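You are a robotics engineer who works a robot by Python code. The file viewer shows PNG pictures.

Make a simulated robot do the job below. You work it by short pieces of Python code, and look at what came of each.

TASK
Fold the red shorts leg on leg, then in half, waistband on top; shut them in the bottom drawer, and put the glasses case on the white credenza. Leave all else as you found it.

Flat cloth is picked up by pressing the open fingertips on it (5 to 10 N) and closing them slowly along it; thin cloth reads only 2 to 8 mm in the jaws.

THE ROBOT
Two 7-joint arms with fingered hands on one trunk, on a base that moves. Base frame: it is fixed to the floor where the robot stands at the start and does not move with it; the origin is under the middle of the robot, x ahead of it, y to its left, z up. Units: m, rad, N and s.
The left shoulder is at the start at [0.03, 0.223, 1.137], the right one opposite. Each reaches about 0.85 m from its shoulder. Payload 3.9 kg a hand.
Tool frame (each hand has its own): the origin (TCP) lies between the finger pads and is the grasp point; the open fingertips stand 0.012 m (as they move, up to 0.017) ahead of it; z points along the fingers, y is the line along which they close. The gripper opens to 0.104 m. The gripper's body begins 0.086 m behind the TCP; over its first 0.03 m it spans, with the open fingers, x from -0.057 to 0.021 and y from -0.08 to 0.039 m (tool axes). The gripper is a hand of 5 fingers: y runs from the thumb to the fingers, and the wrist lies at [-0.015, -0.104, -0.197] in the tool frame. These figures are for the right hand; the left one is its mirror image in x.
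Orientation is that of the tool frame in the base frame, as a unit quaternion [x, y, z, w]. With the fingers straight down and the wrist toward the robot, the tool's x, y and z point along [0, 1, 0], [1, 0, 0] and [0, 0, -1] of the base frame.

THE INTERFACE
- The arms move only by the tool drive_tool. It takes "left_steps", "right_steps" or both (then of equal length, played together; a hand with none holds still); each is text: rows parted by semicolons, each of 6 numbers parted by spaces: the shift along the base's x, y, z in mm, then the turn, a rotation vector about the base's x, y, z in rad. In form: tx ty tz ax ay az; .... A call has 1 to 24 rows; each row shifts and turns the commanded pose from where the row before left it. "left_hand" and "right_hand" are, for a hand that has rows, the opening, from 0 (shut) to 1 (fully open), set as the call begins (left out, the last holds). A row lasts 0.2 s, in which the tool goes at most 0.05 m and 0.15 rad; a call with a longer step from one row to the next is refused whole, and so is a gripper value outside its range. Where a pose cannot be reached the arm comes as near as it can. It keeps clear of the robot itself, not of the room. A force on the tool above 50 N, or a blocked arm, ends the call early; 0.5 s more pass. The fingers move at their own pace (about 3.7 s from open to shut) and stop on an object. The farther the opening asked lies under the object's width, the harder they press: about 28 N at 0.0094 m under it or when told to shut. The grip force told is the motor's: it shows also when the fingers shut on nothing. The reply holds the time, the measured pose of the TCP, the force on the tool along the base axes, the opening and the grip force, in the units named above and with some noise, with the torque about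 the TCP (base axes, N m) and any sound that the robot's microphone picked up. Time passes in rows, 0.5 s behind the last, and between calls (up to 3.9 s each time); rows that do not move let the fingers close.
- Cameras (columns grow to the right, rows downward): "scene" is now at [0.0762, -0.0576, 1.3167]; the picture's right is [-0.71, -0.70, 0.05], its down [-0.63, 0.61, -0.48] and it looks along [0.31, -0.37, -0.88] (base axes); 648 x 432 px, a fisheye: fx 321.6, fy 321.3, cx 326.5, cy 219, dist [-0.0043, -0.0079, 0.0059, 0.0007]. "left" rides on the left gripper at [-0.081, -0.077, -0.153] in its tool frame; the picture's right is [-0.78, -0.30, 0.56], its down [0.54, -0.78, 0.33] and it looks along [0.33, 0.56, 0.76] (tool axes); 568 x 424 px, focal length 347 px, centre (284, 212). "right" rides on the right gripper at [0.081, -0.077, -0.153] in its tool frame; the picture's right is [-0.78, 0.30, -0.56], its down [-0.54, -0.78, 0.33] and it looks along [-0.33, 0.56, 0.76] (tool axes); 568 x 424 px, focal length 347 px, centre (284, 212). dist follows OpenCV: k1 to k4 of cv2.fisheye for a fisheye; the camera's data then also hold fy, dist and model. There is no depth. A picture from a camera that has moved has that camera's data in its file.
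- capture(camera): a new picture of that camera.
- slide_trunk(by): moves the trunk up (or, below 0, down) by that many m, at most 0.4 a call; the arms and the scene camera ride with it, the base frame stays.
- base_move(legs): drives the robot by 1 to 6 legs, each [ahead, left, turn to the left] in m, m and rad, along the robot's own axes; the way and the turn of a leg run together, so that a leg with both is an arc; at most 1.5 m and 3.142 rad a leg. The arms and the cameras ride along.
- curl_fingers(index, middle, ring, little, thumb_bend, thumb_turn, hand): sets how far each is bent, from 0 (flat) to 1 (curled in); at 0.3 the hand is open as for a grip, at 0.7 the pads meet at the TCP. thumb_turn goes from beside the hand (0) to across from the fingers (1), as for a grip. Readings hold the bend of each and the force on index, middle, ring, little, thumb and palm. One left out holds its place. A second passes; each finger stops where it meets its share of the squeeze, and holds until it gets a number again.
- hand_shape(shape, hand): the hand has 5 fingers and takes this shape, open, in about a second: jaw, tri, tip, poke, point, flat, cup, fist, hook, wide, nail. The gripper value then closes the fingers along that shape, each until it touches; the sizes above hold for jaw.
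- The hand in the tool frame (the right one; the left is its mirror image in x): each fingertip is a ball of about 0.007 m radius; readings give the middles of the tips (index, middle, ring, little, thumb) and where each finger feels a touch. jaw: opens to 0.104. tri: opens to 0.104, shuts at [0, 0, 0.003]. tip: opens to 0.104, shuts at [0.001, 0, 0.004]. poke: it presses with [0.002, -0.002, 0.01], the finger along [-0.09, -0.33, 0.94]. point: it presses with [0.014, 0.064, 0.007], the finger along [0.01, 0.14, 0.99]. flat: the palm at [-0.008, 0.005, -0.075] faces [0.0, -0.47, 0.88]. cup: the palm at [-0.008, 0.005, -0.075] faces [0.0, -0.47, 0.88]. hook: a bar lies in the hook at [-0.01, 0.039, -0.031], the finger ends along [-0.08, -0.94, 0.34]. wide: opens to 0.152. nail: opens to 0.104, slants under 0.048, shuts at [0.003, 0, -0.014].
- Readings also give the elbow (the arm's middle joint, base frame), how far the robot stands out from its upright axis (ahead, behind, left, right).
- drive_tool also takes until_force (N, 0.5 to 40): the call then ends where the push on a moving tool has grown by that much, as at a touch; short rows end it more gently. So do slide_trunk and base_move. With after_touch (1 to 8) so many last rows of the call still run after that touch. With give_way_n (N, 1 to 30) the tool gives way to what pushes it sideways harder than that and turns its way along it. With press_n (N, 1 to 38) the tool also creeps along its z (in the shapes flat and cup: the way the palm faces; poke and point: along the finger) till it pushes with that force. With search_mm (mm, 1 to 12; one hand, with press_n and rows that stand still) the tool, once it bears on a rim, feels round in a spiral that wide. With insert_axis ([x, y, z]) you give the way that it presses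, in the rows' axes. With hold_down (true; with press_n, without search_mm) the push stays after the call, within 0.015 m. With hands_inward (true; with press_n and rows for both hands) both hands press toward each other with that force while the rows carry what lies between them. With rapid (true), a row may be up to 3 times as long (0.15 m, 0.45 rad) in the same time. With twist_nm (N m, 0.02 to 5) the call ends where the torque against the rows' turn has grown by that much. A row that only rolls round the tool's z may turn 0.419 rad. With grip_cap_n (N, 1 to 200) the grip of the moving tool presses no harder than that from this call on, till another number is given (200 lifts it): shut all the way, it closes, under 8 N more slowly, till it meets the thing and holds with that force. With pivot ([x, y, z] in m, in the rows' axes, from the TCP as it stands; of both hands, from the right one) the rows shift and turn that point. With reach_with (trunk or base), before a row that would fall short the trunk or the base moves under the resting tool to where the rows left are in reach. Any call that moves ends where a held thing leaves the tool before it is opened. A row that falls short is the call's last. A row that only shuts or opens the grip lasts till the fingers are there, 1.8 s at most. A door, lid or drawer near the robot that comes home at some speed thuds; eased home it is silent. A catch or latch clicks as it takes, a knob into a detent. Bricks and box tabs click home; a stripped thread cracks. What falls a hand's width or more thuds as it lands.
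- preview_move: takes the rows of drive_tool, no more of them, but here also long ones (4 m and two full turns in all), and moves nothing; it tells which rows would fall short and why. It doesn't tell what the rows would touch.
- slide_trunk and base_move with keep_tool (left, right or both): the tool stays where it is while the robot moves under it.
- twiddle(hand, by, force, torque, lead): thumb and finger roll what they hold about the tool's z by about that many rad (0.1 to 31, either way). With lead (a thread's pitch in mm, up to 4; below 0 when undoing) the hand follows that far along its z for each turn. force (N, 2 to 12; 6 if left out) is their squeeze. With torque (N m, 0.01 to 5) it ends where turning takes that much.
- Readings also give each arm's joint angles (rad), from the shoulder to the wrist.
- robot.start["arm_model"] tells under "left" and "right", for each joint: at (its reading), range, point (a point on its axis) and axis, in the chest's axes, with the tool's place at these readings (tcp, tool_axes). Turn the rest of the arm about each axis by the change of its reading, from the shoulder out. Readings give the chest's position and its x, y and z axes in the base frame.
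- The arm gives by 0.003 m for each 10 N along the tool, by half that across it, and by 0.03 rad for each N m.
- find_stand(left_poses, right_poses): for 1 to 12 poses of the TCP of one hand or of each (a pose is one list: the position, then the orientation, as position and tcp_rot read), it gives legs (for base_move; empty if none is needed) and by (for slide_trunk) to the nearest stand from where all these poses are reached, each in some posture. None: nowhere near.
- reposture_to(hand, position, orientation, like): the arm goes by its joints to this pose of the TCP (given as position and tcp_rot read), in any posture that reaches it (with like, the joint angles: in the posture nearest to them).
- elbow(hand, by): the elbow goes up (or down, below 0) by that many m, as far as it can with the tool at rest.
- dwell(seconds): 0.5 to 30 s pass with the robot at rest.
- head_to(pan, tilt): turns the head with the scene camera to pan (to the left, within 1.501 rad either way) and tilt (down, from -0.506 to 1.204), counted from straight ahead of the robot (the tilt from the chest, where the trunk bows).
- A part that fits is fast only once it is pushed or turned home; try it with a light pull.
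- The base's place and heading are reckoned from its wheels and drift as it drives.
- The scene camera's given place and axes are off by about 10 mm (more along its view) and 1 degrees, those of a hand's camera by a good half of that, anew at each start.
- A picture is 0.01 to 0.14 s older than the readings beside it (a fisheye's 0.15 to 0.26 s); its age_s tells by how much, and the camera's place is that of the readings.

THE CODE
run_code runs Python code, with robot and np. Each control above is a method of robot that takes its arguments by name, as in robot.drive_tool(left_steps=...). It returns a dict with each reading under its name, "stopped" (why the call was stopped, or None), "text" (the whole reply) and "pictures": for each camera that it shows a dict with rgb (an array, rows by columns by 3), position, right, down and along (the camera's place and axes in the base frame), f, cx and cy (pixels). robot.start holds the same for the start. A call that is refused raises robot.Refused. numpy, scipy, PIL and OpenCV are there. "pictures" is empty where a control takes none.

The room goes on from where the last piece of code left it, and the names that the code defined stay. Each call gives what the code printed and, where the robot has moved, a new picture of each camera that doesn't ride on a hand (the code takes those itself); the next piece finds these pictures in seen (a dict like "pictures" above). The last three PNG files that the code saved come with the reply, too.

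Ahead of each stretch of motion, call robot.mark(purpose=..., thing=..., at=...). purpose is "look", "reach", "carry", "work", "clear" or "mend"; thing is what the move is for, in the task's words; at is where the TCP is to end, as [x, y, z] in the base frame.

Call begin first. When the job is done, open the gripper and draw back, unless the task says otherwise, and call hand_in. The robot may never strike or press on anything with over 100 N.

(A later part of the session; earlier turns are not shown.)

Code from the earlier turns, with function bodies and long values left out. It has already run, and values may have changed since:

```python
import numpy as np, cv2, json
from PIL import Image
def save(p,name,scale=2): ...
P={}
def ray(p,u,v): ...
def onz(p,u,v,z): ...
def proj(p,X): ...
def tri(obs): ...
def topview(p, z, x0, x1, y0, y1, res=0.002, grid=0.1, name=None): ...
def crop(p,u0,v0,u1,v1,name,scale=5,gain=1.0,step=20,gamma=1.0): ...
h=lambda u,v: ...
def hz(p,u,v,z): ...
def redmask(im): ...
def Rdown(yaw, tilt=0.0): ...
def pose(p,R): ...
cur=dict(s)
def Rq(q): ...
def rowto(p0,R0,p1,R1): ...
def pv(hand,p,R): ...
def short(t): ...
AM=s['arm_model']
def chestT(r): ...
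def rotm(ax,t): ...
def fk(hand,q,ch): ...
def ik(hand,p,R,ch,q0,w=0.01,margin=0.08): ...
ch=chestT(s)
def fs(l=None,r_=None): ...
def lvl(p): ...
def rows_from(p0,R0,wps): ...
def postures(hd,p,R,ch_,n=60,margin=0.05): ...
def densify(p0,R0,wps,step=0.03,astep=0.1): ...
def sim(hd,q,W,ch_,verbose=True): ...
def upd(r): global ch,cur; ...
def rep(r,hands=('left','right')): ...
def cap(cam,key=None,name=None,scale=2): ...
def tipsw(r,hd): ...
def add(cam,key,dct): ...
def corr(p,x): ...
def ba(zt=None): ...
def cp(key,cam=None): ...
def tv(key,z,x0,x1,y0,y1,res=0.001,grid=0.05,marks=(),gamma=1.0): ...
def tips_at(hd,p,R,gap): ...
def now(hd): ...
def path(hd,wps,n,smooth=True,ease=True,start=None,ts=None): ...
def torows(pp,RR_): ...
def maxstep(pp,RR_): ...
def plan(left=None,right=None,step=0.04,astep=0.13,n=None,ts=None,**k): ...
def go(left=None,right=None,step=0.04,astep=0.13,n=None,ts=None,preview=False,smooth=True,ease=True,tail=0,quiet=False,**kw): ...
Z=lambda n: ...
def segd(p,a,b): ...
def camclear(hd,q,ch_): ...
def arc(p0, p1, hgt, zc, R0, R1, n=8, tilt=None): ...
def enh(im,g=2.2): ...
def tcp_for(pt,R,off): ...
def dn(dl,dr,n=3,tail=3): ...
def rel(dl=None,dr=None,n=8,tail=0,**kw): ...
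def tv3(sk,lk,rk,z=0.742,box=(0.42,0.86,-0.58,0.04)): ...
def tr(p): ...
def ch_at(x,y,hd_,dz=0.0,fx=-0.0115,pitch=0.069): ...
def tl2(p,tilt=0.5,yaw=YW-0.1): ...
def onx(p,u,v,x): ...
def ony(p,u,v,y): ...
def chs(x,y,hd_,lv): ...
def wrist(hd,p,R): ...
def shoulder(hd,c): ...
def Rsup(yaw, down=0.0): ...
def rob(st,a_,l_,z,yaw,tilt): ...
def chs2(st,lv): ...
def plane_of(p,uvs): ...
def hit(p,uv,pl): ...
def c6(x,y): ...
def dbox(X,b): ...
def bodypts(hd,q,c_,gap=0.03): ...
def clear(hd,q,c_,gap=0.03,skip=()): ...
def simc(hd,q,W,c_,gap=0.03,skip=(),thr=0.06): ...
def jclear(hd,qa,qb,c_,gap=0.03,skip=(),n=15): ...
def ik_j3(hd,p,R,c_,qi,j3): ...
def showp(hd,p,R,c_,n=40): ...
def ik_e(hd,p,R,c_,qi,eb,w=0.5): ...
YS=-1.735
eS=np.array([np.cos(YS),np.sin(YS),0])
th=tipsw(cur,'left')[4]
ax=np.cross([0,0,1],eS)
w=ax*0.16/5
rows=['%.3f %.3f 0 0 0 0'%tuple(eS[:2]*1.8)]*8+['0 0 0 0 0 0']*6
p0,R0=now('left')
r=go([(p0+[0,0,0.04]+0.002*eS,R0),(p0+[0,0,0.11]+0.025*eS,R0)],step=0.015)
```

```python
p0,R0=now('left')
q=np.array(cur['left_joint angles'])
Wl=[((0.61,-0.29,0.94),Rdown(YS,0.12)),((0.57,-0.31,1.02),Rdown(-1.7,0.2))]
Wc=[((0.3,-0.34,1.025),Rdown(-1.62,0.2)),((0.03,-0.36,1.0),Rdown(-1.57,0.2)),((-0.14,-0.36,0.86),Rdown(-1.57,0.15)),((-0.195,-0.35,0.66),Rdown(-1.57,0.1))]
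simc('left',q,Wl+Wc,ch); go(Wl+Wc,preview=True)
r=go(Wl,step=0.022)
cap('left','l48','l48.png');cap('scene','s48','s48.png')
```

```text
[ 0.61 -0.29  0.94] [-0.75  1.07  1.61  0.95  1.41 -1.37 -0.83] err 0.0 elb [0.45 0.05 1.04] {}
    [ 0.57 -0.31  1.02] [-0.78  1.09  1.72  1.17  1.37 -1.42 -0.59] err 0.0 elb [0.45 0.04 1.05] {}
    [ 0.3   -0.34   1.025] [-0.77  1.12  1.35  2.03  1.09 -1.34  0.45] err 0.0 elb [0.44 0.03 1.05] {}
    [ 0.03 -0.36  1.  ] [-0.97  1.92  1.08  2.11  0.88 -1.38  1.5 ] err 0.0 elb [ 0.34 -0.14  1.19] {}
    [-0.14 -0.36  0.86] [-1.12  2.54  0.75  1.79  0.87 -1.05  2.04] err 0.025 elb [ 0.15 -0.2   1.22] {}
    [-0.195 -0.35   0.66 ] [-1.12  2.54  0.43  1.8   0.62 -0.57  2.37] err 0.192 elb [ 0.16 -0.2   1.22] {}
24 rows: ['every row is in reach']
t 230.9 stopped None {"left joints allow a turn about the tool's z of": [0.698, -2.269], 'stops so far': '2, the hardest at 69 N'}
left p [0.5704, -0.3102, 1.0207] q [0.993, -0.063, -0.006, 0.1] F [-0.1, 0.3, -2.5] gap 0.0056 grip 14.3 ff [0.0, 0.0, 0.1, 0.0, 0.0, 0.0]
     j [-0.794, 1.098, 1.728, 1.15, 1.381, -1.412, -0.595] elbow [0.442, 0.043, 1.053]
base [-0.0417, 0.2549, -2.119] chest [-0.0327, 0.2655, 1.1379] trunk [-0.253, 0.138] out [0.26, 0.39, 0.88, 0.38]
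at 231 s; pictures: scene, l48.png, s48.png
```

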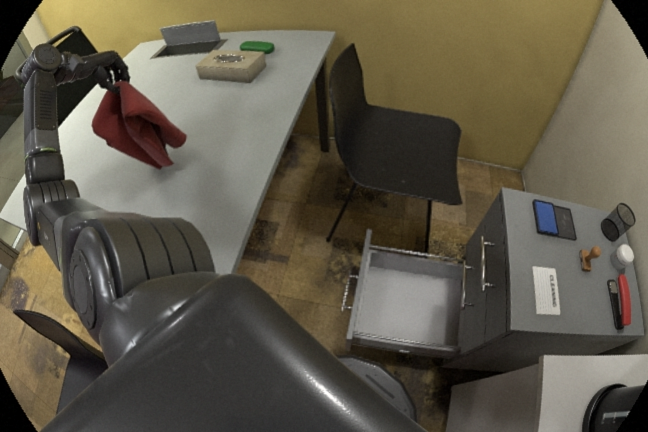

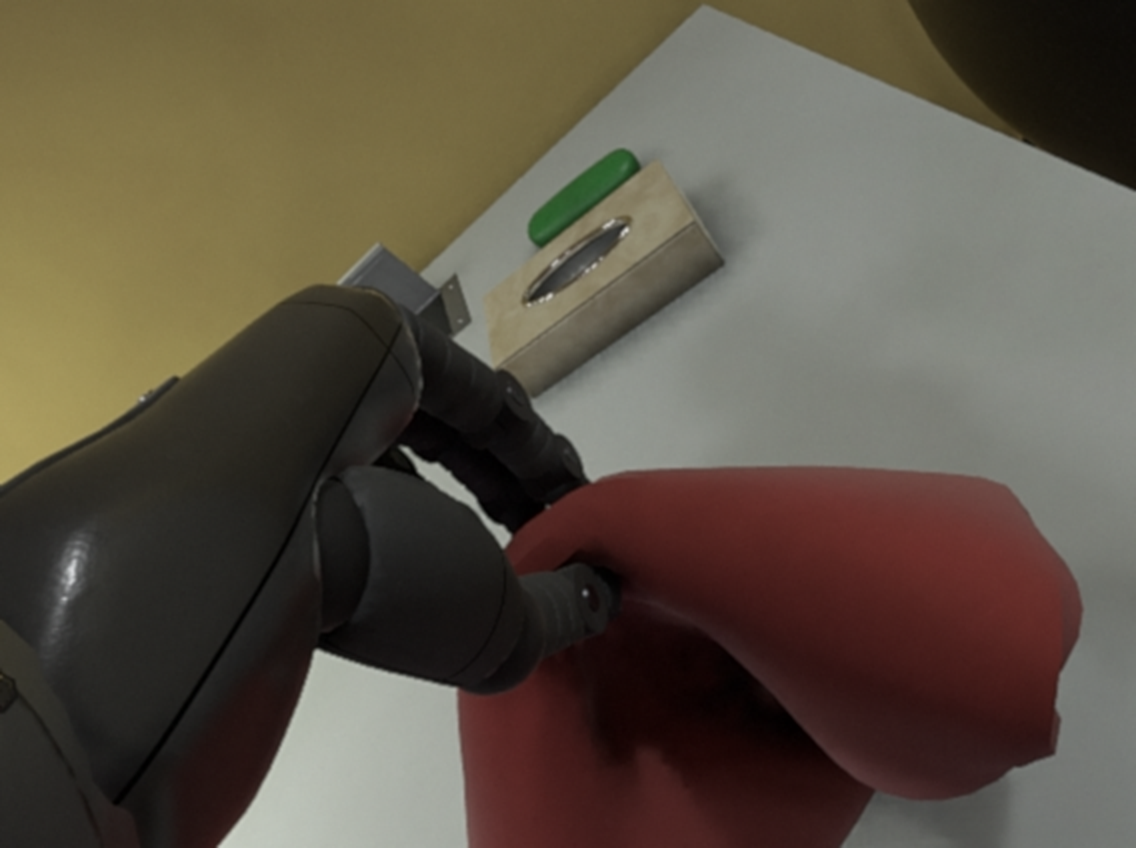

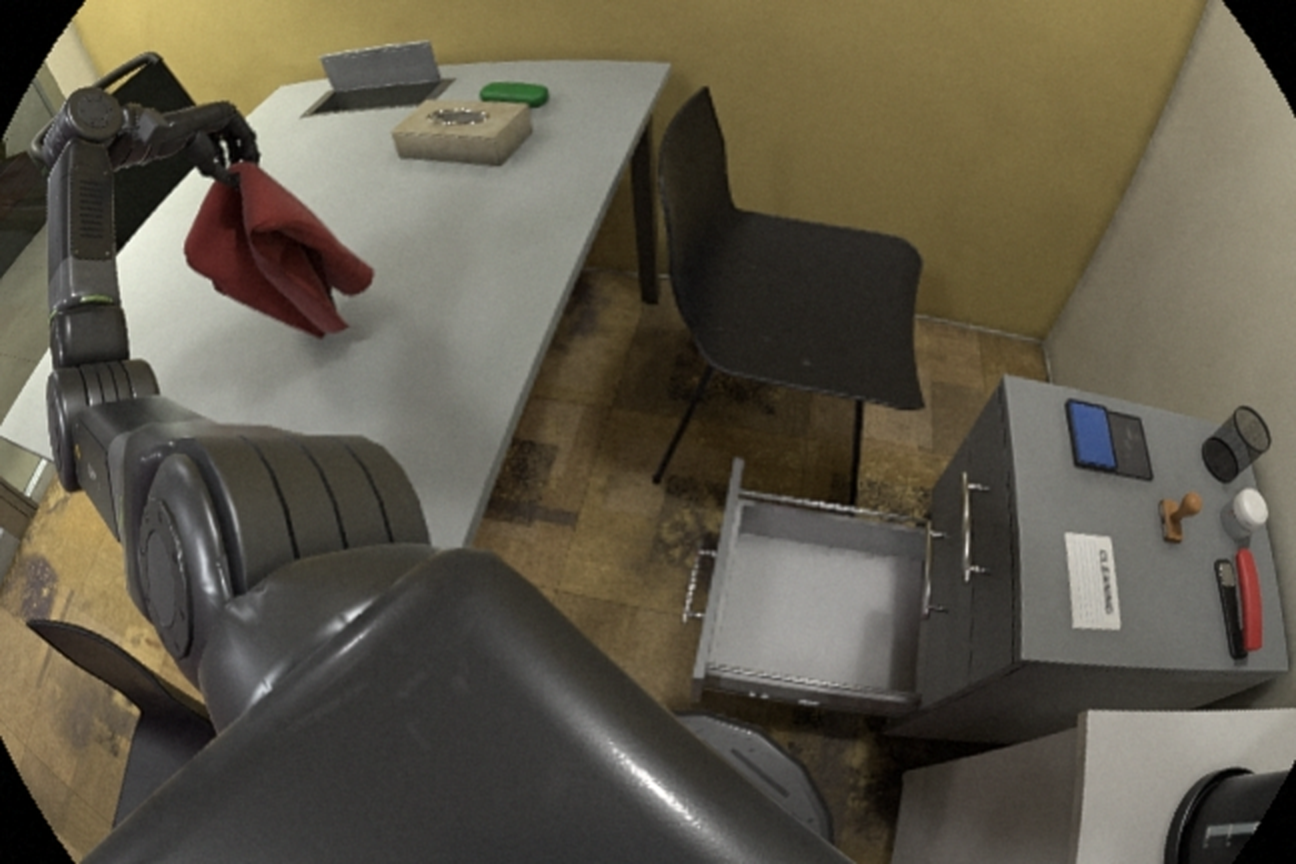

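```python
q=np.array(cur['left_joint angles']); p0,R0=now('left')
Wc=[((0.3,-0.39,1.03),Rdown(-1.62,0.3)),((0.03,-0.39,1.0),Rdown(-1.57,0.3)),((-0.13,-0.37,0.85),Rdown(-1.57,0.2)),((-0.195,-0.35,0.66),Rdown(-1.57,0.1))]
for eb in[None,(0.42,0.0,1.0),(0.38,-0.04,0.98),(0.33,-0.08,0.99)]:
    qq=q if eb is None else ik_e('left',p0,R0,ch,q,np.array(eb))[0]
    print(eb,qq.round(2),fk('left',qq,ch)[2][3].round(3)); simc('left',qq,Wc,ch)
print(robot.preview_move(**{k:'; '.join(v) for k,v in plan(Wc,None,9,9,24)[0].items()})['text'])
```

```text
None [-0.79  1.1   1.73  1.15  1.38 -1.41 -0.6 ] [0.448 0.043 1.05 ]
    [ 0.3  -0.39  1.03] [-0.76  1.19  1.26  1.92  1.03 -1.17  0.46] err 0.0 elb [0.44 0.01 1.06] {}
    [ 0.03 -0.39  1.  ] [-0.97  1.93  1.02  2.06  0.75 -1.32  1.54] err 0.0 elb [ 0.33 -0.14  1.19] {}
    [-0.13 -0.37  0.85] [-1.12  2.54  0.7   1.8   0.79 -1.04  2.11] err 0.026 elb [ 0.15 -0.2   1.22] {}
    [-0.195 -0.35   0.66 ] [-1.12  2.54  0.43  1.8   0.62 -0.57  2.37] err 0.192 elb [ 0.16 -0.2   1.22] {}
(0.42, 0.0, 1.0) [-0.29  1.12  1.64  1.17  1.03 -1.64 -0.67] [ 0.421 -0.006  1.016]
    [ 0.3  -0.39  1.03] [-0.12  1.04  0.93  1.92  0.87 -1.44  0.26] err 0.0 elb [ 0.39 -0.02  0.98] {}
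    [ 0.03 -0.39  1.  ] [ 0.76  0.92 -0.34  2.06  0.38 -1.72  0.92] err 0.0 elb [ 0.28 -0.14  0.99] {}
    [-0.13 -0.37  0.85] [ 0.78  0.5  -0.69  1.72  0.04 -1.63  1.1 ] err 0.0 elb [ 0.15 -0.14  0.92] {}
    [-0.195 -0.35   0.66 ] [ 0.7   0.24 -0.82  1.16 -0.11 -1.23  1.3 ] err 0.0 elb [ 0.09 -0.09  0.88] {}
(0.38, -0.04, 0.98) [ 0.1   1.12  1.56  1.17  0.75 -1.78 -0.79] [ 0.396 -0.049  1.01 ]
    [ 0.3  -0.39  1.03] [ 0.34  0.81  0.85  1.92  0.62 -1.7  -0.02] err 0.0 elb [ 0.31 -0.07  0.93] {}
    [ 0.03 -0.39  1.  ] [ 0.67  0.53 -0.01  2.06  0.07 -1.82  0.5 ] err 0.0 elb [ 0.19 -0.12  0.91] {}
    [-0.13 -0.37  0.85] [ 0.62  0.23 -0.35  1.72 -0.24 -1.6   0.78] err 0.0 elb [ 0.1  -0.08  0.87] {}
    [-0.195 -0.35   0.66 ] [ 0.57  0.07 -0.45  1.16 -0.36 -1.18  1.05] err 0.0 elb [ 0.06 -0.04  0.86] {}
(0.33, -0.08, 0.99) [ 0.51  1.11  1.48  1.17  0.43 -1.89 -0.95] [ 0.368 -0.092  1.02 ]
    [ 0.3  -0.39  1.03] [ 0.7   0.57  0.9   1.92  0.29 -1.88 -0.38] err 0.0 elb [ 0.21 -0.13  0.93] {}
    [ 0.03 -0.39  1.  ] [ 0.72  0.14  0.25  2.06 -0.25 -1.78  0.07] err 0.0 elb [ 0.07 -0.09  0.89] {}
    [-0.13 -0.37  0.85] [ 0.56 -0.11 -0.01  1.72 -0.52 -1.46  0.43] err 0.0 elb [ 0.02 -0.01  0.86] {}
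    [-0.195 -0.35   0.66 ] [ 0.51 -0.17 -0.06  1.16 -0.64 -1.05  0.79] err 0.0 elb [0.01 0.01 0.85] {}
every row is in reach
left fingertips at the last pose, as now bent (base frame): [[-0.202, -0.36, 0.658], [-0.185, -0.359, 0.657], [-0.168, -0.356, 0.66], [-0.153, -0.354, 0.673], [-0.196, -0.337, 0.656]]
at 233 s; pictures: scene
```

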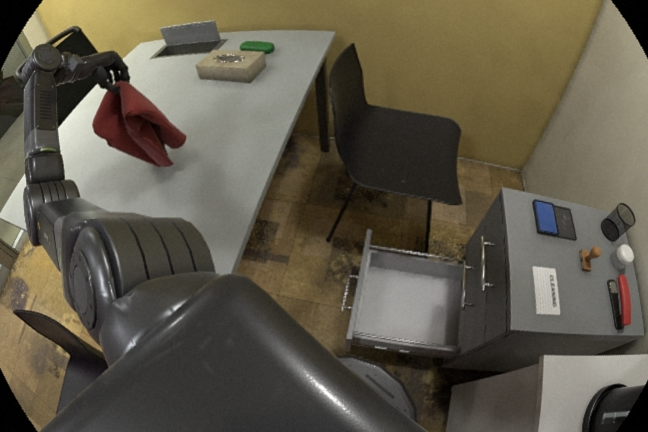

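```python
r=upd(robot.elbow(hand='left',by=-0.037)); rep(r,['left'])
q=np.array(cur['left_joint angles'])
Wc=[((0.3,-0.37,1.035),Rdown(-1.62,0.28)),((0.03,-0.37,1.01),Rdown(-1.57,0.28)),((-0.13,-0.35,0.88),Rdown(-1.57,0.2)),((-0.195,-0.33,0.70),Rdown(-1.57,0.15))]
qq=simc('left',q,Wc,ch)
if not r['stopped'] and qq[0]>0.3:
    r=go(Wc,step=0.035)
cap('left','l49','l49.png');cap('scene','s49','s49.png')
```

```text
t 234.4 stopped None {'stops so far': '2, the hardest at 69 N'}
left p [0.5702, -0.3102, 1.0206] q [0.993, -0.063, -0.007, 0.102] F [0.0, 0.0, -2.4] gap 0.0056 grip 13.9 ff [0.1, 0.1, 0.1, 0.0, 0.0, 0.0]
     j [-0.272, 1.122, 1.642, 1.152, 1.018, -1.644, -0.686] elbow [0.414, -0.009, 1.019]
base [-0.0417, 0.2549, -2.119] chest [-0.0327, 0.265, 1.138] trunk [-0.253, 0.138] out [0.26, 0.39, 0.88, 0.38]
    [ 0.3   -0.37   1.035] [-0.12  1.01  0.98  1.97  0.88 -1.52  0.25] err 0.0 elb [ 0.39 -0.02  0.98] {}
    [ 0.03 -0.37  1.01] [ 0.79  0.94 -0.36  2.12  0.43 -1.8   0.96] err 0.0 elb [ 0.28 -0.15  1.  ] {}
    [-0.13 -0.35  0.88] [ 0.83  0.52 -0.73  1.82  0.08 -1.74  1.13] err 0.0 elb [ 0.16 -0.15  0.93] {}
    [-0.195 -0.33   0.7  ] [ 0.7   0.31 -0.89  1.37 -0.12 -1.39  1.34] err 0.0 elb [ 0.11 -0.1   0.89] {}
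t 242.7 stopped None {'left hand out of reach, approached as far as the arm can': 'row 10 (row 10: joint 1, 2 at its end (1 is at the shoulder); short by 0.024 m and 0.0 rad)', "left joints allow a turn about the tool's z of": [1.222, 0.0], 'stops so far': '2, the hardest at 69 N'}
left p [-0.1321, -0.3491, 0.8759] q [0.995, 0.001, 0.001, 0.098] F [0.0, 0.2, -2.5] gap 0.0034 grip 13.7 ff [0.0, 0.0, 0.0, 0.0, 0.1, 0.0]
     j [-1.15, 2.56, 0.817, 1.829, 0.84, -1.229, 2.073] elbow [0.134, -0.205, 1.217]
base [-0.0417, 0.2549, -2.119] chest [-0.0364, 0.264, 1.1361] trunk [-0.253, 0.138] out [0.6, 0.39, 0.47, 0.38]
at 243 s; pictures: scene, l49.png, s49.png
```

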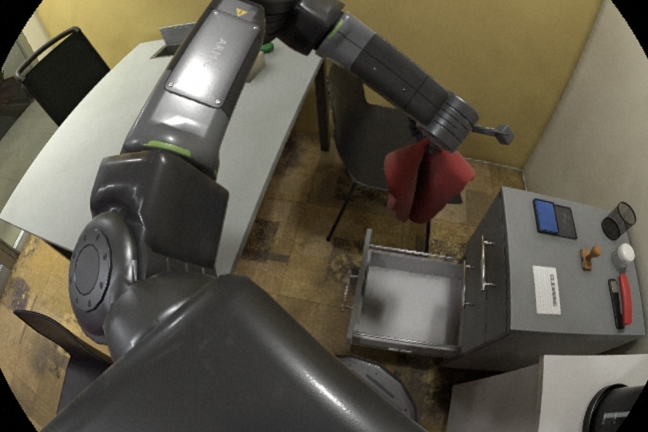

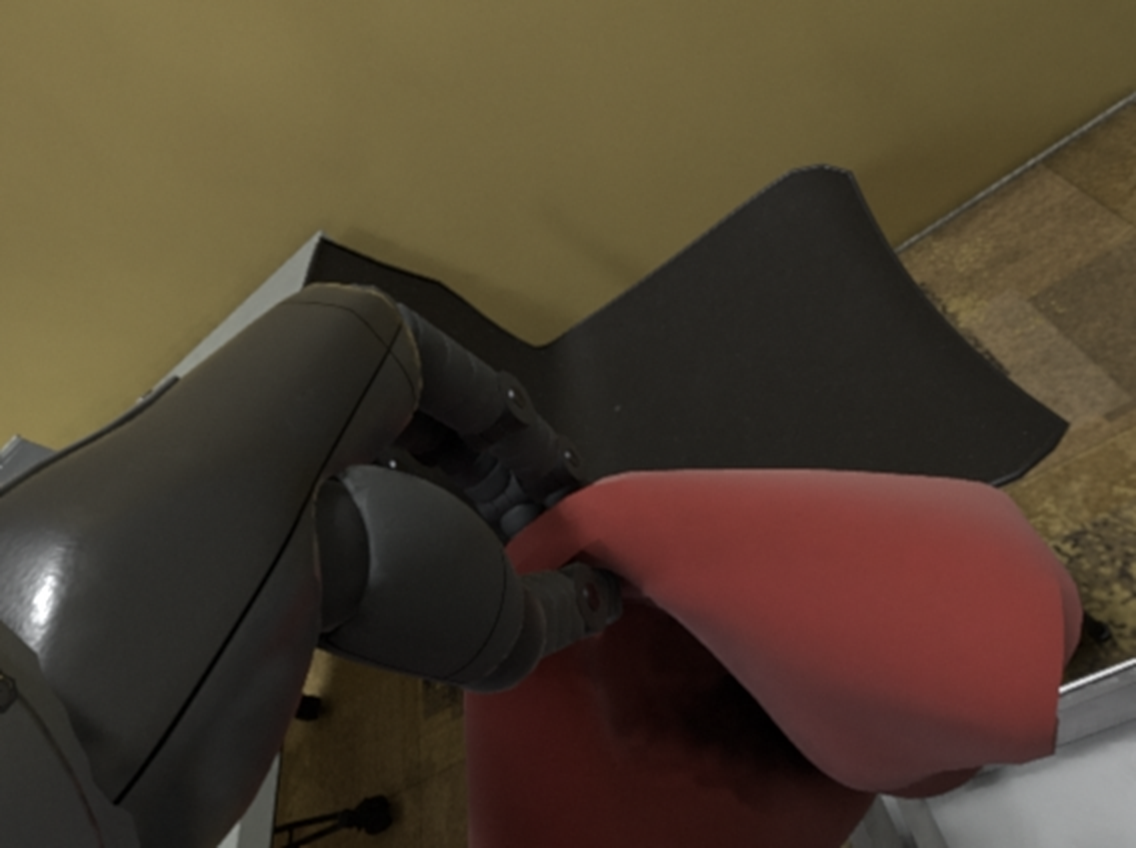

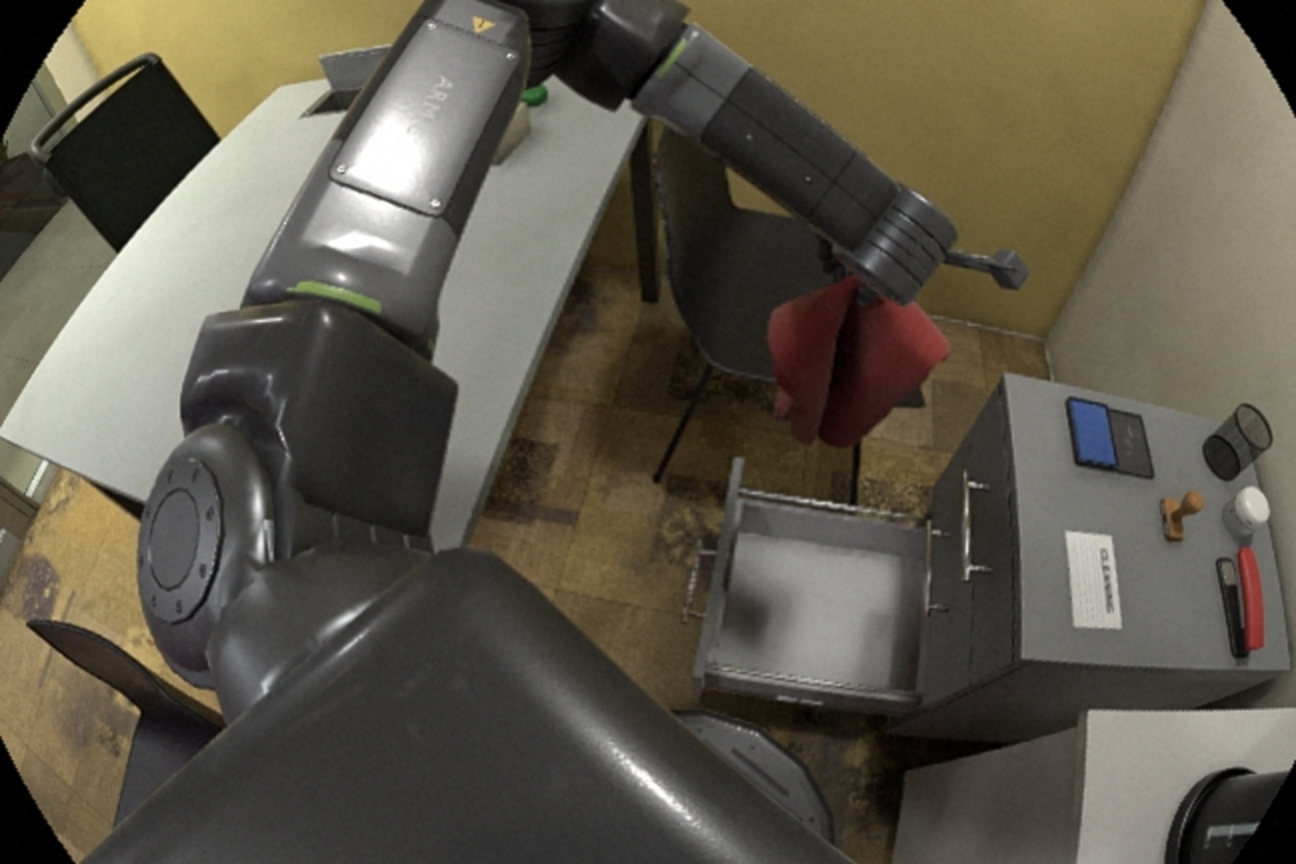

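```python
q=np.array(cur['left_joint angles']); p0,R0=now('left')
print('left axis',(ch[1]@np.array(AM['left']['axis'][0])).round(3))
def jpath(hd,qa,qb,c_,n=9):
    for t in np.linspace(0,1,n):
        P_,Rt,pts=fk(hd,qa+(qb-qa)*t,c_); print('  ',round(t,2),'tcp',P_.round(2),'z',Rt[:,2].round(2),'y',Rt[:,1].round(2),'elb',pts[3].round(2))
for tp,eb in[((-0.195,-0.33,0.70),(0.11,-0.1,0.89)),((-0.05,-0.36,0.85),(0.2,-0.1,0.88))]:
    qb,e,pts=ik_e('left',np.array(tp),Rdown(-1.57,0.2),ch,np.array([0.7,0.31,-0.89,1.37,-0.12,-1.39,1.34]),np.array(eb))
    print(tp,qb.round(2)); jpath('left',q,qb,ch)
```

```text
left axis [-0.852  0.523  0.003]
(-0.195, -0.33, 0.7) [ 0.71  0.33 -0.95  1.4  -0.14 -1.39  1.4 ]
   0.0 tcp [-0.13 -0.35  0.88] z [-0.   -0.19 -0.98] y [ 0.   -0.98  0.19] elb [ 0.14 -0.21  1.22]
   0.12 tcp [ 0.04 -0.46  0.95] z [ 0.14 -0.38 -0.92] y [ 0.23 -0.89  0.4 ] elb [ 0.24 -0.18  1.24]
   0.25 tcp [ 0.21 -0.49  0.98] z [ 0.27 -0.41 -0.87] y [ 0.43 -0.76  0.49] elb [ 0.33 -0.14  1.22]
   0.38 tcp [ 0.34 -0.47  0.93] z [ 0.34 -0.32 -0.88] y [ 0.57 -0.67  0.47] elb [ 0.39 -0.09  1.17]
   0.5 tcp [ 0.39 -0.43  0.83] z [ 0.32 -0.2  -0.93] y [ 0.66 -0.65  0.37] elb [ 0.41 -0.06  1.09]
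   0.62 tcp [ 0.33 -0.39  0.73] z [ 0.24 -0.09 -0.97] y [ 0.66 -0.71  0.23] elb [ 0.38 -0.05  1.  ]
   0.75 tcp [ 0.19 -0.37  0.65] z [ 0.15 -0.04 -0.99] y [ 0.55 -0.83  0.11] elb [ 0.32 -0.06  0.92]
   0.88 tcp [ 0.   -0.36  0.64] z [ 0.08 -0.06 -1.  ] y [ 0.31 -0.95  0.09] elb [ 0.22 -0.08  0.88]
   1.0 tcp [-0.2  -0.33  0.7 ] z [ 0.   -0.2  -0.98] y [ 0.   -0.98  0.2 ] elb [ 0.11 -0.1   0.89]
(-0.05, -0.36, 0.85) [ 0.51  0.55 -0.37  1.95  0.   -1.62  0.9 ]
   0.0 tcp [-0.13 -0.35  0.88] z [-0.   -0.19 -0.98] y [ 0.   -0.98  0.19] elb [ 0.14 -0.21  1.22]
   0.12 tcp [ 0.   -0.44  0.95] z [ 0.13 -0.35 -0.93] y [ 0.13 -0.92  0.37] elb [ 0.23 -0.18  1.24]
   0.25 tcp [ 0.13 -0.46  0.99] z [ 0.25 -0.39 -0.88] y [ 0.24 -0.86  0.45] elb [ 0.31 -0.15  1.23]
   0.38 tcp [ 0.23 -0.45  0.98] z [ 0.32 -0.35 -0.88] y [ 0.35 -0.82  0.45] elb [ 0.37 -0.11  1.19]
   0.5 tcp [ 0.29 -0.43  0.94] z [ 0.33 -0.27 -0.9 ] y [ 0.41 -0.82  0.4 ] elb [ 0.41 -0.07  1.12]
   0.62 tcp [ 0.27 -0.41  0.88] z [ 0.27 -0.2  -0.94] y [ 0.43 -0.85  0.3 ] elb [ 0.4  -0.06  1.04]
   0.75 tcp [ 0.2  -0.39  0.83] z [ 0.19 -0.15 -0.97] y [ 0.36 -0.91  0.21] elb [ 0.36 -0.06  0.97]
   0.88 tcp [ 0.09 -0.38  0.82] z [ 0.1  -0.15 -0.98] y [ 0.21 -0.96  0.16] elb [ 0.29 -0.07  0.91]
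   1.0 tcp [-0.05 -0.36  0.85] z [ 0.   -0.2  -0.98] y [ 0.   -0.98  0.2 ] elb [ 0.2  -0.09  0.88]
at 243 s; pictures: none, as the robot has not moved
```

```python
for xb in(0.14,0.2):
    Wm=[((xb,-0.36,1.02),Rdown(-1.62,0.35)),((0.0,-0.37,0.9),Rdown(-1.57,0.35)),((-0.195,-0.33,0.70),Rdown(-1.57,0.15))]
    go(Wm,preview=True,step=0.05)
for xb,yw in[(0.12,-1.9),(0.16,-1.75),(0.2,-1.62)]:
    print(xb); qq=simc('left',q,[((xb,-0.36,1.01),Rdown(yw,0.4))],ch)
    showp('left',(xb,-0.36,1.01),Rdown(yw,0.4),ch,n=16)
```

```text
24 rows: ['left hand would fall short: row 18, 19, 20, 21, 22, 23, 24 (row 18: joint 1, 2 at its end (1 is at the shoulder); short by 0.018 m and 0.017 rad; another posture of the arm reaches the last pose; with reach_with the robot looks for a place from which the rows are in reach)']
24 rows: ['left hand would fall short: row 19, 20, 21, 22, 23, 24 (row 19: joint 1, 2 at its end (1 is at the shoulder); short by 0.033 m and 0.017 rad; another posture of the arm reaches the last pose; with reach_with the robot looks for a place from which the rows are in reach)']
0.12
    [ 0.12 -0.36  1.01] [-0.56  1.31  0.84  2.21  0.83 -1.04  0.77] err 0.0 elb [ 0.42 -0.03  1.07] {}
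    [ 0.43  0.51  0.58  2.21  0.54 -1.71 -0.01] elb [ 0.22 -0.07  0.88] m 0.3 {}
    [ 1.28 -0.23  1.19  2.21  2.81  1.86  1.91] elb [-0.07 -0.12  1.03] m 0.05 {}
    [ 1.4  -0.27  1.3   2.21 -0.42 -1.81 -1.36] elb [-0.09 -0.12  1.06] m 0.13 {}
    [-1.1   1.38  1.29  2.21 -2.31  0.93 -2.25] elb [ 0.43 -0.02  1.11] m 0.05 {}
    [ 1.79  1.76 -1.64  2.21  0.82 -0.89  0.93] elb [ 0.43 -0.02  1.12] m 0.3 {}
    [ 1.54  1.76 -1.42  2.21 -2.33  0.85 -2.16] elb [ 0.43 -0.02  1.14] m 0.3 {}
    [ 1.41  1.77 -1.3   2.21  0.81 -0.83  1.01] elb [ 0.43 -0.02  1.15] m 0.3 {}
    [ 0.75  1.86 -0.77  2.21 -2.4   0.7  -1.93] elb [ 0.43 -0.02  1.2 ] m 0.3 {}
    [ 2.33 -0.15  2.1   2.21  2.33  1.2   0.99] elb [-0.03 -0.09  1.33] m 0.25 {}
    [-0.06  2.52 -0.55  2.21  2.81  0.46 -0.33] elb [ 0.28 -0.04  1.39] m 0.05 {}
0.16
    [ 0.16 -0.36  1.01] [-0.58  1.23  0.91  2.23  0.76 -1.15  0.81] err 0.0 elb [ 0.43 -0.01  1.05] {}
    [ 0.29  0.65  0.61  2.23  0.54 -1.64  0.18] elb [ 0.28 -0.06  0.89] m 0.28 {}
    [-0.37  1.16  0.77  2.23 -2.39  1.22 -2.42] elb [ 0.42 -0.02  1.02] m 0.28 {}
    [-0.87  1.29  1.12  2.23  0.77 -1.07  0.9 ] elb [ 0.44 -0.01  1.08] m 0.28 {}
    [ 2.23  1.85 -1.98  2.23  0.77 -1.06  0.91] elb [ 0.44 -0.01  1.09] m 0.28 {}
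    [-1.09  1.31  1.3   2.23 -2.38  1.02 -2.18] elb [ 0.44 -0.01  1.1 ] m 0.07 {}
    [ 1.79  1.82 -1.62  2.23  0.76 -0.97  1.02] elb [ 0.44 -0.    1.12] m 0.28 {}
    [ 1.13  1.86 -1.09  2.23 -2.41  0.85 -1.94] elb [ 0.44 -0.    1.18] m 0.28 {}
    [ 0.29  2.21 -0.61  2.23  0.4  -0.55  1.89] elb [ 0.38 -0.01  1.32] m 0.28 {}
    [2.92 0.38 2.45 2.23 2.61 0.61 0.16] elb [ 0.2  -0.04  1.42] m 0.05 {}
    [ 2.91  0.36  2.44  2.23 -0.55 -0.62 -2.95] elb [ 0.19 -0.05  1.42] m 0.05 {}
0.2
    [ 0.2  -0.36  1.01] [-0.59  1.17  0.96  2.23  0.71 -1.23  0.82] err 0.0 elb [0.43 0.   1.04] {}
    [ 0.53  0.38  0.76  2.23  0.26 -1.8  -0.17] elb [ 0.17 -0.08  0.87] m 0.2 {}
    [-0.13  0.97  0.73  2.23  0.64 -1.43  0.57] elb [ 0.38 -0.02  0.96] m 0.28 {}
    [ 1.21 -0.11  1.18  2.23 -0.34 -1.76 -1.08] elb [-0.04 -0.14  1.  ] m 0.24 {}
    [ 2.44  1.95 -2.1   2.23 -2.43  1.19 -2.27] elb [0.43 0.01 1.05] m 0.28 {}
    [ 1.88  1.88 -1.69  2.23 -2.42  1.05 -2.1 ] elb [0.45 0.01 1.11] m 0.28 {}
    [ 1.38  1.89 -1.3   2.23  0.71 -0.94  1.19] elb [0.45 0.02 1.16] m 0.28 {}
    [ 0.53  2.12 -0.76  2.23 -2.6   0.68 -1.46] elb [0.41 0.01 1.28] m 0.26 {}
    [ 0.5   2.14 -0.75  2.23  0.53 -0.66  1.72] elb [0.41 0.01 1.29] m 0.28 {}
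    [ 0.2   2.35 -0.68  2.23  0.24 -0.55  2.21] elb [ 0.35 -0.    1.35] m 0.21 {}
    [2.59 0.09 2.2  2.23 2.45 0.88 0.73] elb [ 0.07 -0.08  1.39] m 0.28 {}
at 244 s; pictures: scene
```

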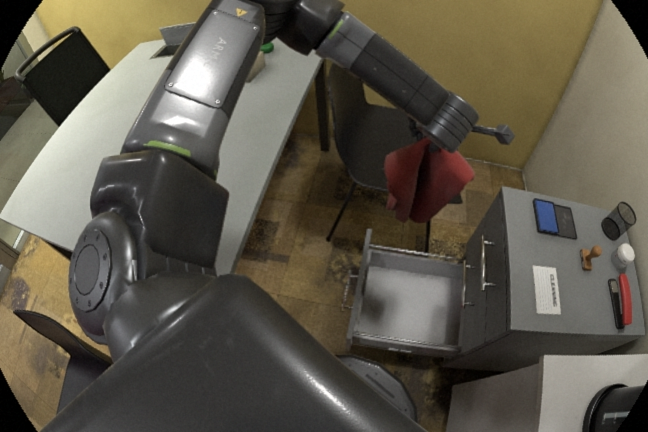

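```python
robot.mark(purpose='mend',thing='folded red shorts (elbow posture)',at=[0.12,-0.36,1.01])
r=go([((0.12,-0.36,1.01),Rdown(-1.9,0.4))],step=0.04)
if cur['left_joint angles'][1]<1.5 and not r['stopped']:
    r=upd(robot.elbow(hand='left',by=round(0.895-cur['left_elbow'][2],3))); rep(r,['left'])
    q=np.array(cur['left_joint angles'])
    Wd=[((-0.04,-0.35,0.88),Rdown(-1.7,0.3)),((-0.195,-0.33,0.70),Rdown(-1.57,0.15))]
    simc('left',q,Wd,ch); go(Wd,preview=True,step=0.035)
```

```text
t 246.5 stopped None {"left joints allow a turn about the tool's z of": [3.665, -2.094], 'stops so far': '2, the hardest at 69 N'}
left p [0.122, -0.3604, 1.0093] q [0.967, -0.159, -0.034, 0.194] F [-0.4, 0.3, -2.5] gap 0.0031 grip 13.9 ff [0.1, 0.0, 0.1, 0.1, 0.0, 0.0]
     j [-0.326, 1.229, 0.674, 2.201, 0.829, -1.11, 0.682] elbow [0.412, -0.03, 1.04]
base [-0.0418, 0.2549, -2.119] chest [-0.0339, 0.2652, 1.1382] trunk [-0.253, 0.138] out [0.47, 0.39, 0.61, 0.38]
t 248.3 stopped None {'stops so far': '2, the hardest at 69 N'}
left p [0.1217, -0.3602, 1.0102] q [0.968, -0.158, -0.033, 0.194] F [-0.4, 0.2, -2.4] gap 0.0031 grip 14.1 ff [0.0, 0.0, 0.0, 0.0, 0.0, 0.0]
     j [0.311, 0.67, 0.538, 2.203, 0.637, -1.595, 0.155] elbow [0.273, -0.062, 0.897]
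base [-0.0417, 0.2549, -2.119] chest [-0.0344, 0.2652, 1.1385] trunk [-0.253, 0.138] out [0.47, 0.39, 0.52, 0.38]
    [-0.04 -0.35  0.88] [ 0.37  0.33 -0.08  2.08 -0.11 -1.53  0.51] err 0.0 elb [ 0.17 -0.04  0.84] {}
    [-0.195 -0.33   0.7  ] [ 0.47 -0.01 -0.33  1.37 -0.51 -1.25  0.93] err 0.0 elb [ 0.05 -0.    0.84] {}
17 rows: ['every row is in reach']
at 249 s; pictures: scene
```

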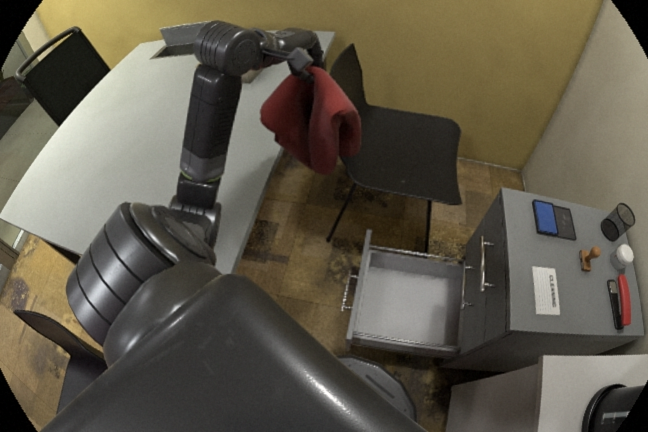

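```python
robot.mark(purpose='carry',thing='folded red shorts',at=[-0.2,-0.17,0.09])
r=go(Wd,step=0.035)
cap('left','l50','l50.png');cap('scene','s50','s50.png')
a=np.asarray(P['s48']['rgb']).copy(); a=cv2.resize(a,None,fx=4,fy=4,interpolation=cv2.INTER_CUBIC)
pp=cp('s48')
for X in [(-0.006,-0.466,0.3),(-0.006,-0.047,0.3),(-0.037,-0.426,0.065),(-0.37,-0.424,0.065),(-0.024,-0.43,0.24),(-0.024,-0.082,0.245),(-0.37,-0.08,0.245),(-0.37,-0.427,0.24),(-0.395,-0.463,0.657),(-0.389,-0.041,0.657),(-0.35,-0.167,0.567),(-0.35,-0.338,0.567)]:
    u=proj(pp,X)[0]; cv2.circle(a,(int((u[0]+.5)*4),int((u[1]+.5)*4)),5,(0,255,0),1)
Image.fromarray(a[700:1500,1300:2150]).save('c1.png')
```

```text
t 252.5 stopped None {"left joints allow a turn about the tool's z of": [2.618, -1.396], 'stops so far': '2, the hardest at 69 N'}
left p [-0.1966, -0.33, 0.7007] q [0.997, -0.003, 0.001, 0.077] F [0.1, 0.1, -2.2] gap 0.0031 grip 13.6 ff [0.0, 0.1, 0.1, 0.0, 0.0, 0.0]
     j [0.569, 0.187, -0.627, 1.384, -0.291, -1.342, 1.147] elbow [0.086, -0.057, 0.859]
base [-0.0417, 0.2549, -2.119] chest [-0.0365, 0.2652, 1.1383] trunk [-0.253, 0.138] out [0.62, 0.39, 0.35, 0.38]
at 253 s; pictures: scene, l50.png, s50.png, c1.png
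```

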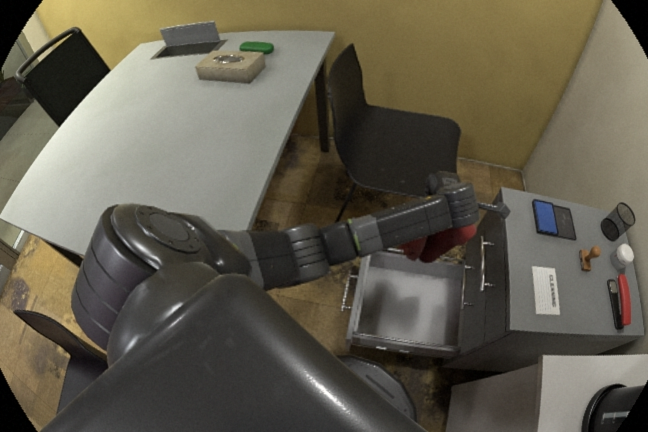

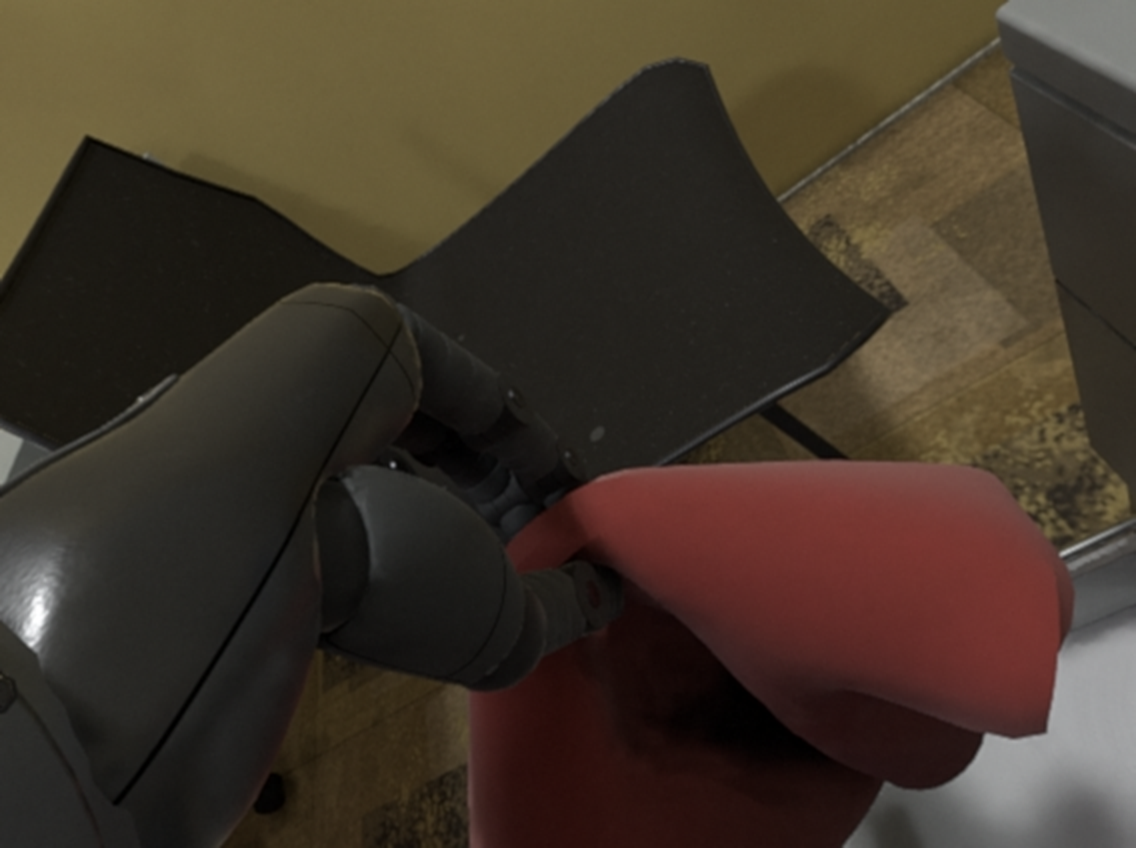

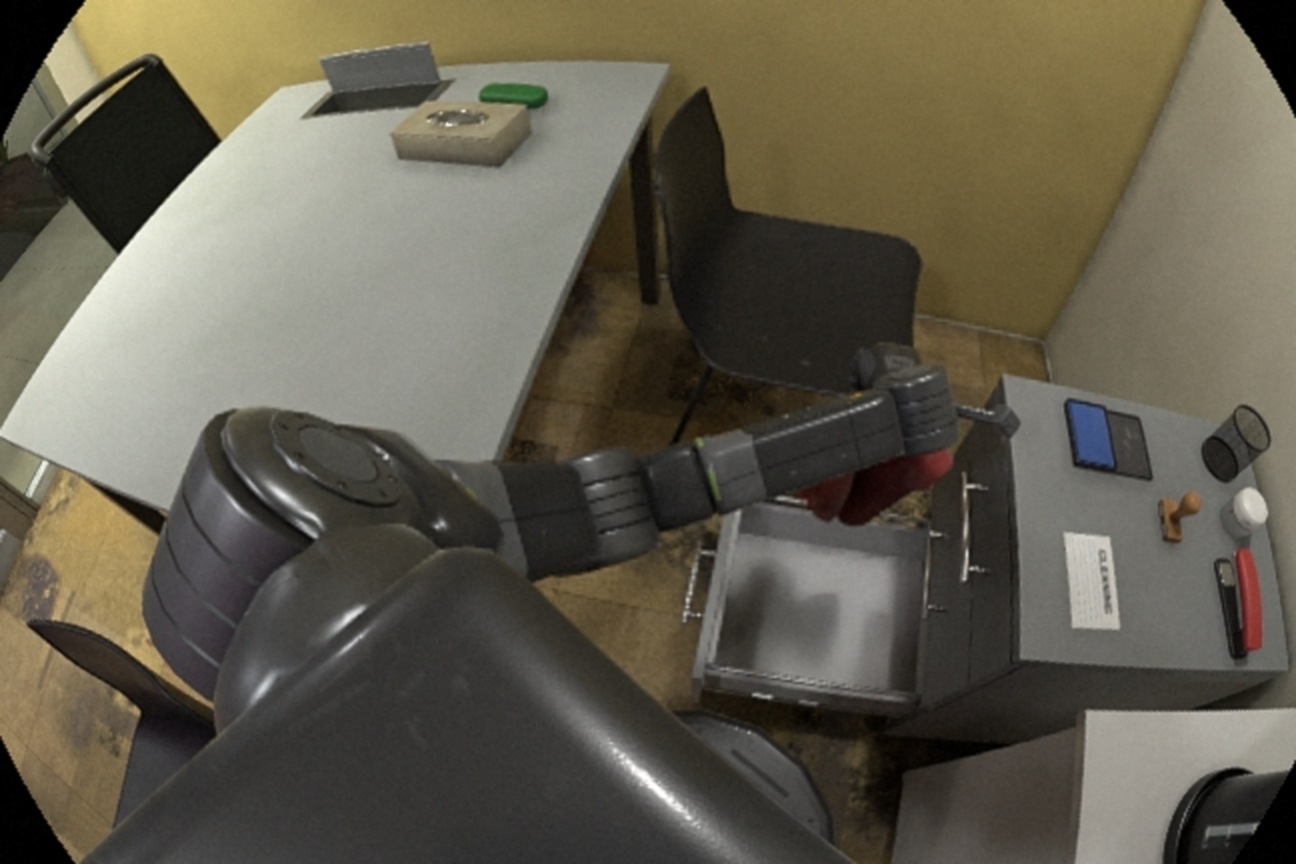

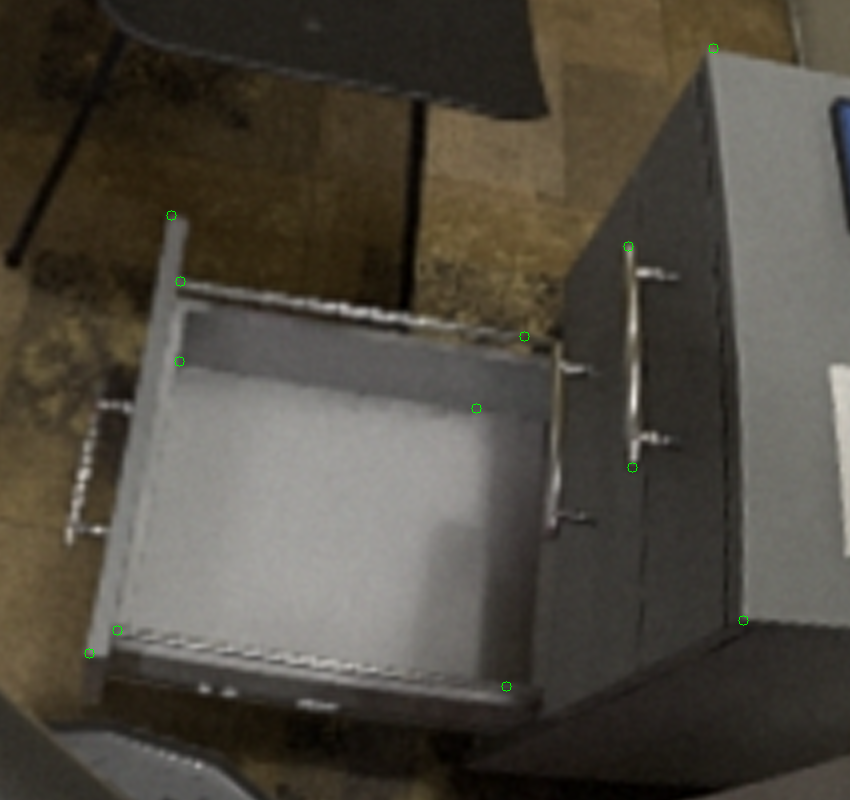

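```python
r=upd(robot.slide_trunk(by=-0.25)); rep(r)
cap('left','l51','l51.png');cap('scene','s51','s51.png')
```

```text
t 257.9 stopped None {'stops so far': '2, the hardest at 69 N'}
left p [-0.1973, -0.331, 0.4511] q [0.997, -0.004, 0.001, 0.077] F [0.3, 0.1, -2.5] gap 0.0031 grip 13.7 ff [0.0, 0.1, 0.0, 0.1, 0.0, 0.0]
     j [0.592, -0.105, -0.271, 1.972, -0.625, -1.447, 0.67] elbow [0.015, -0.003, 0.507]
right p [-0.3614, 0.3172, 0.3584] q [0.962, -0.269, -0.015, 0.05] F [0.4, 0.0, 0.1] gap 0.0307 grip 0.1 ff [0.0, 0.0, 0.0, 0.0, 0.1, 0.0]
     j [-1.025, 0.246, 0.185, 2.128, 0.152, 0.152, 0.154] elbow [-0.216, 0.557, 0.804]
base [-0.0417, 0.2549, -2.119] chest [-0.1033, 0.1562, 0.8494] trunk [-0.003, 0.388] out [0.62, 0.47, 0.28, 0.37]
at 258 s; pictures: scene, l51.png, s51.png
```

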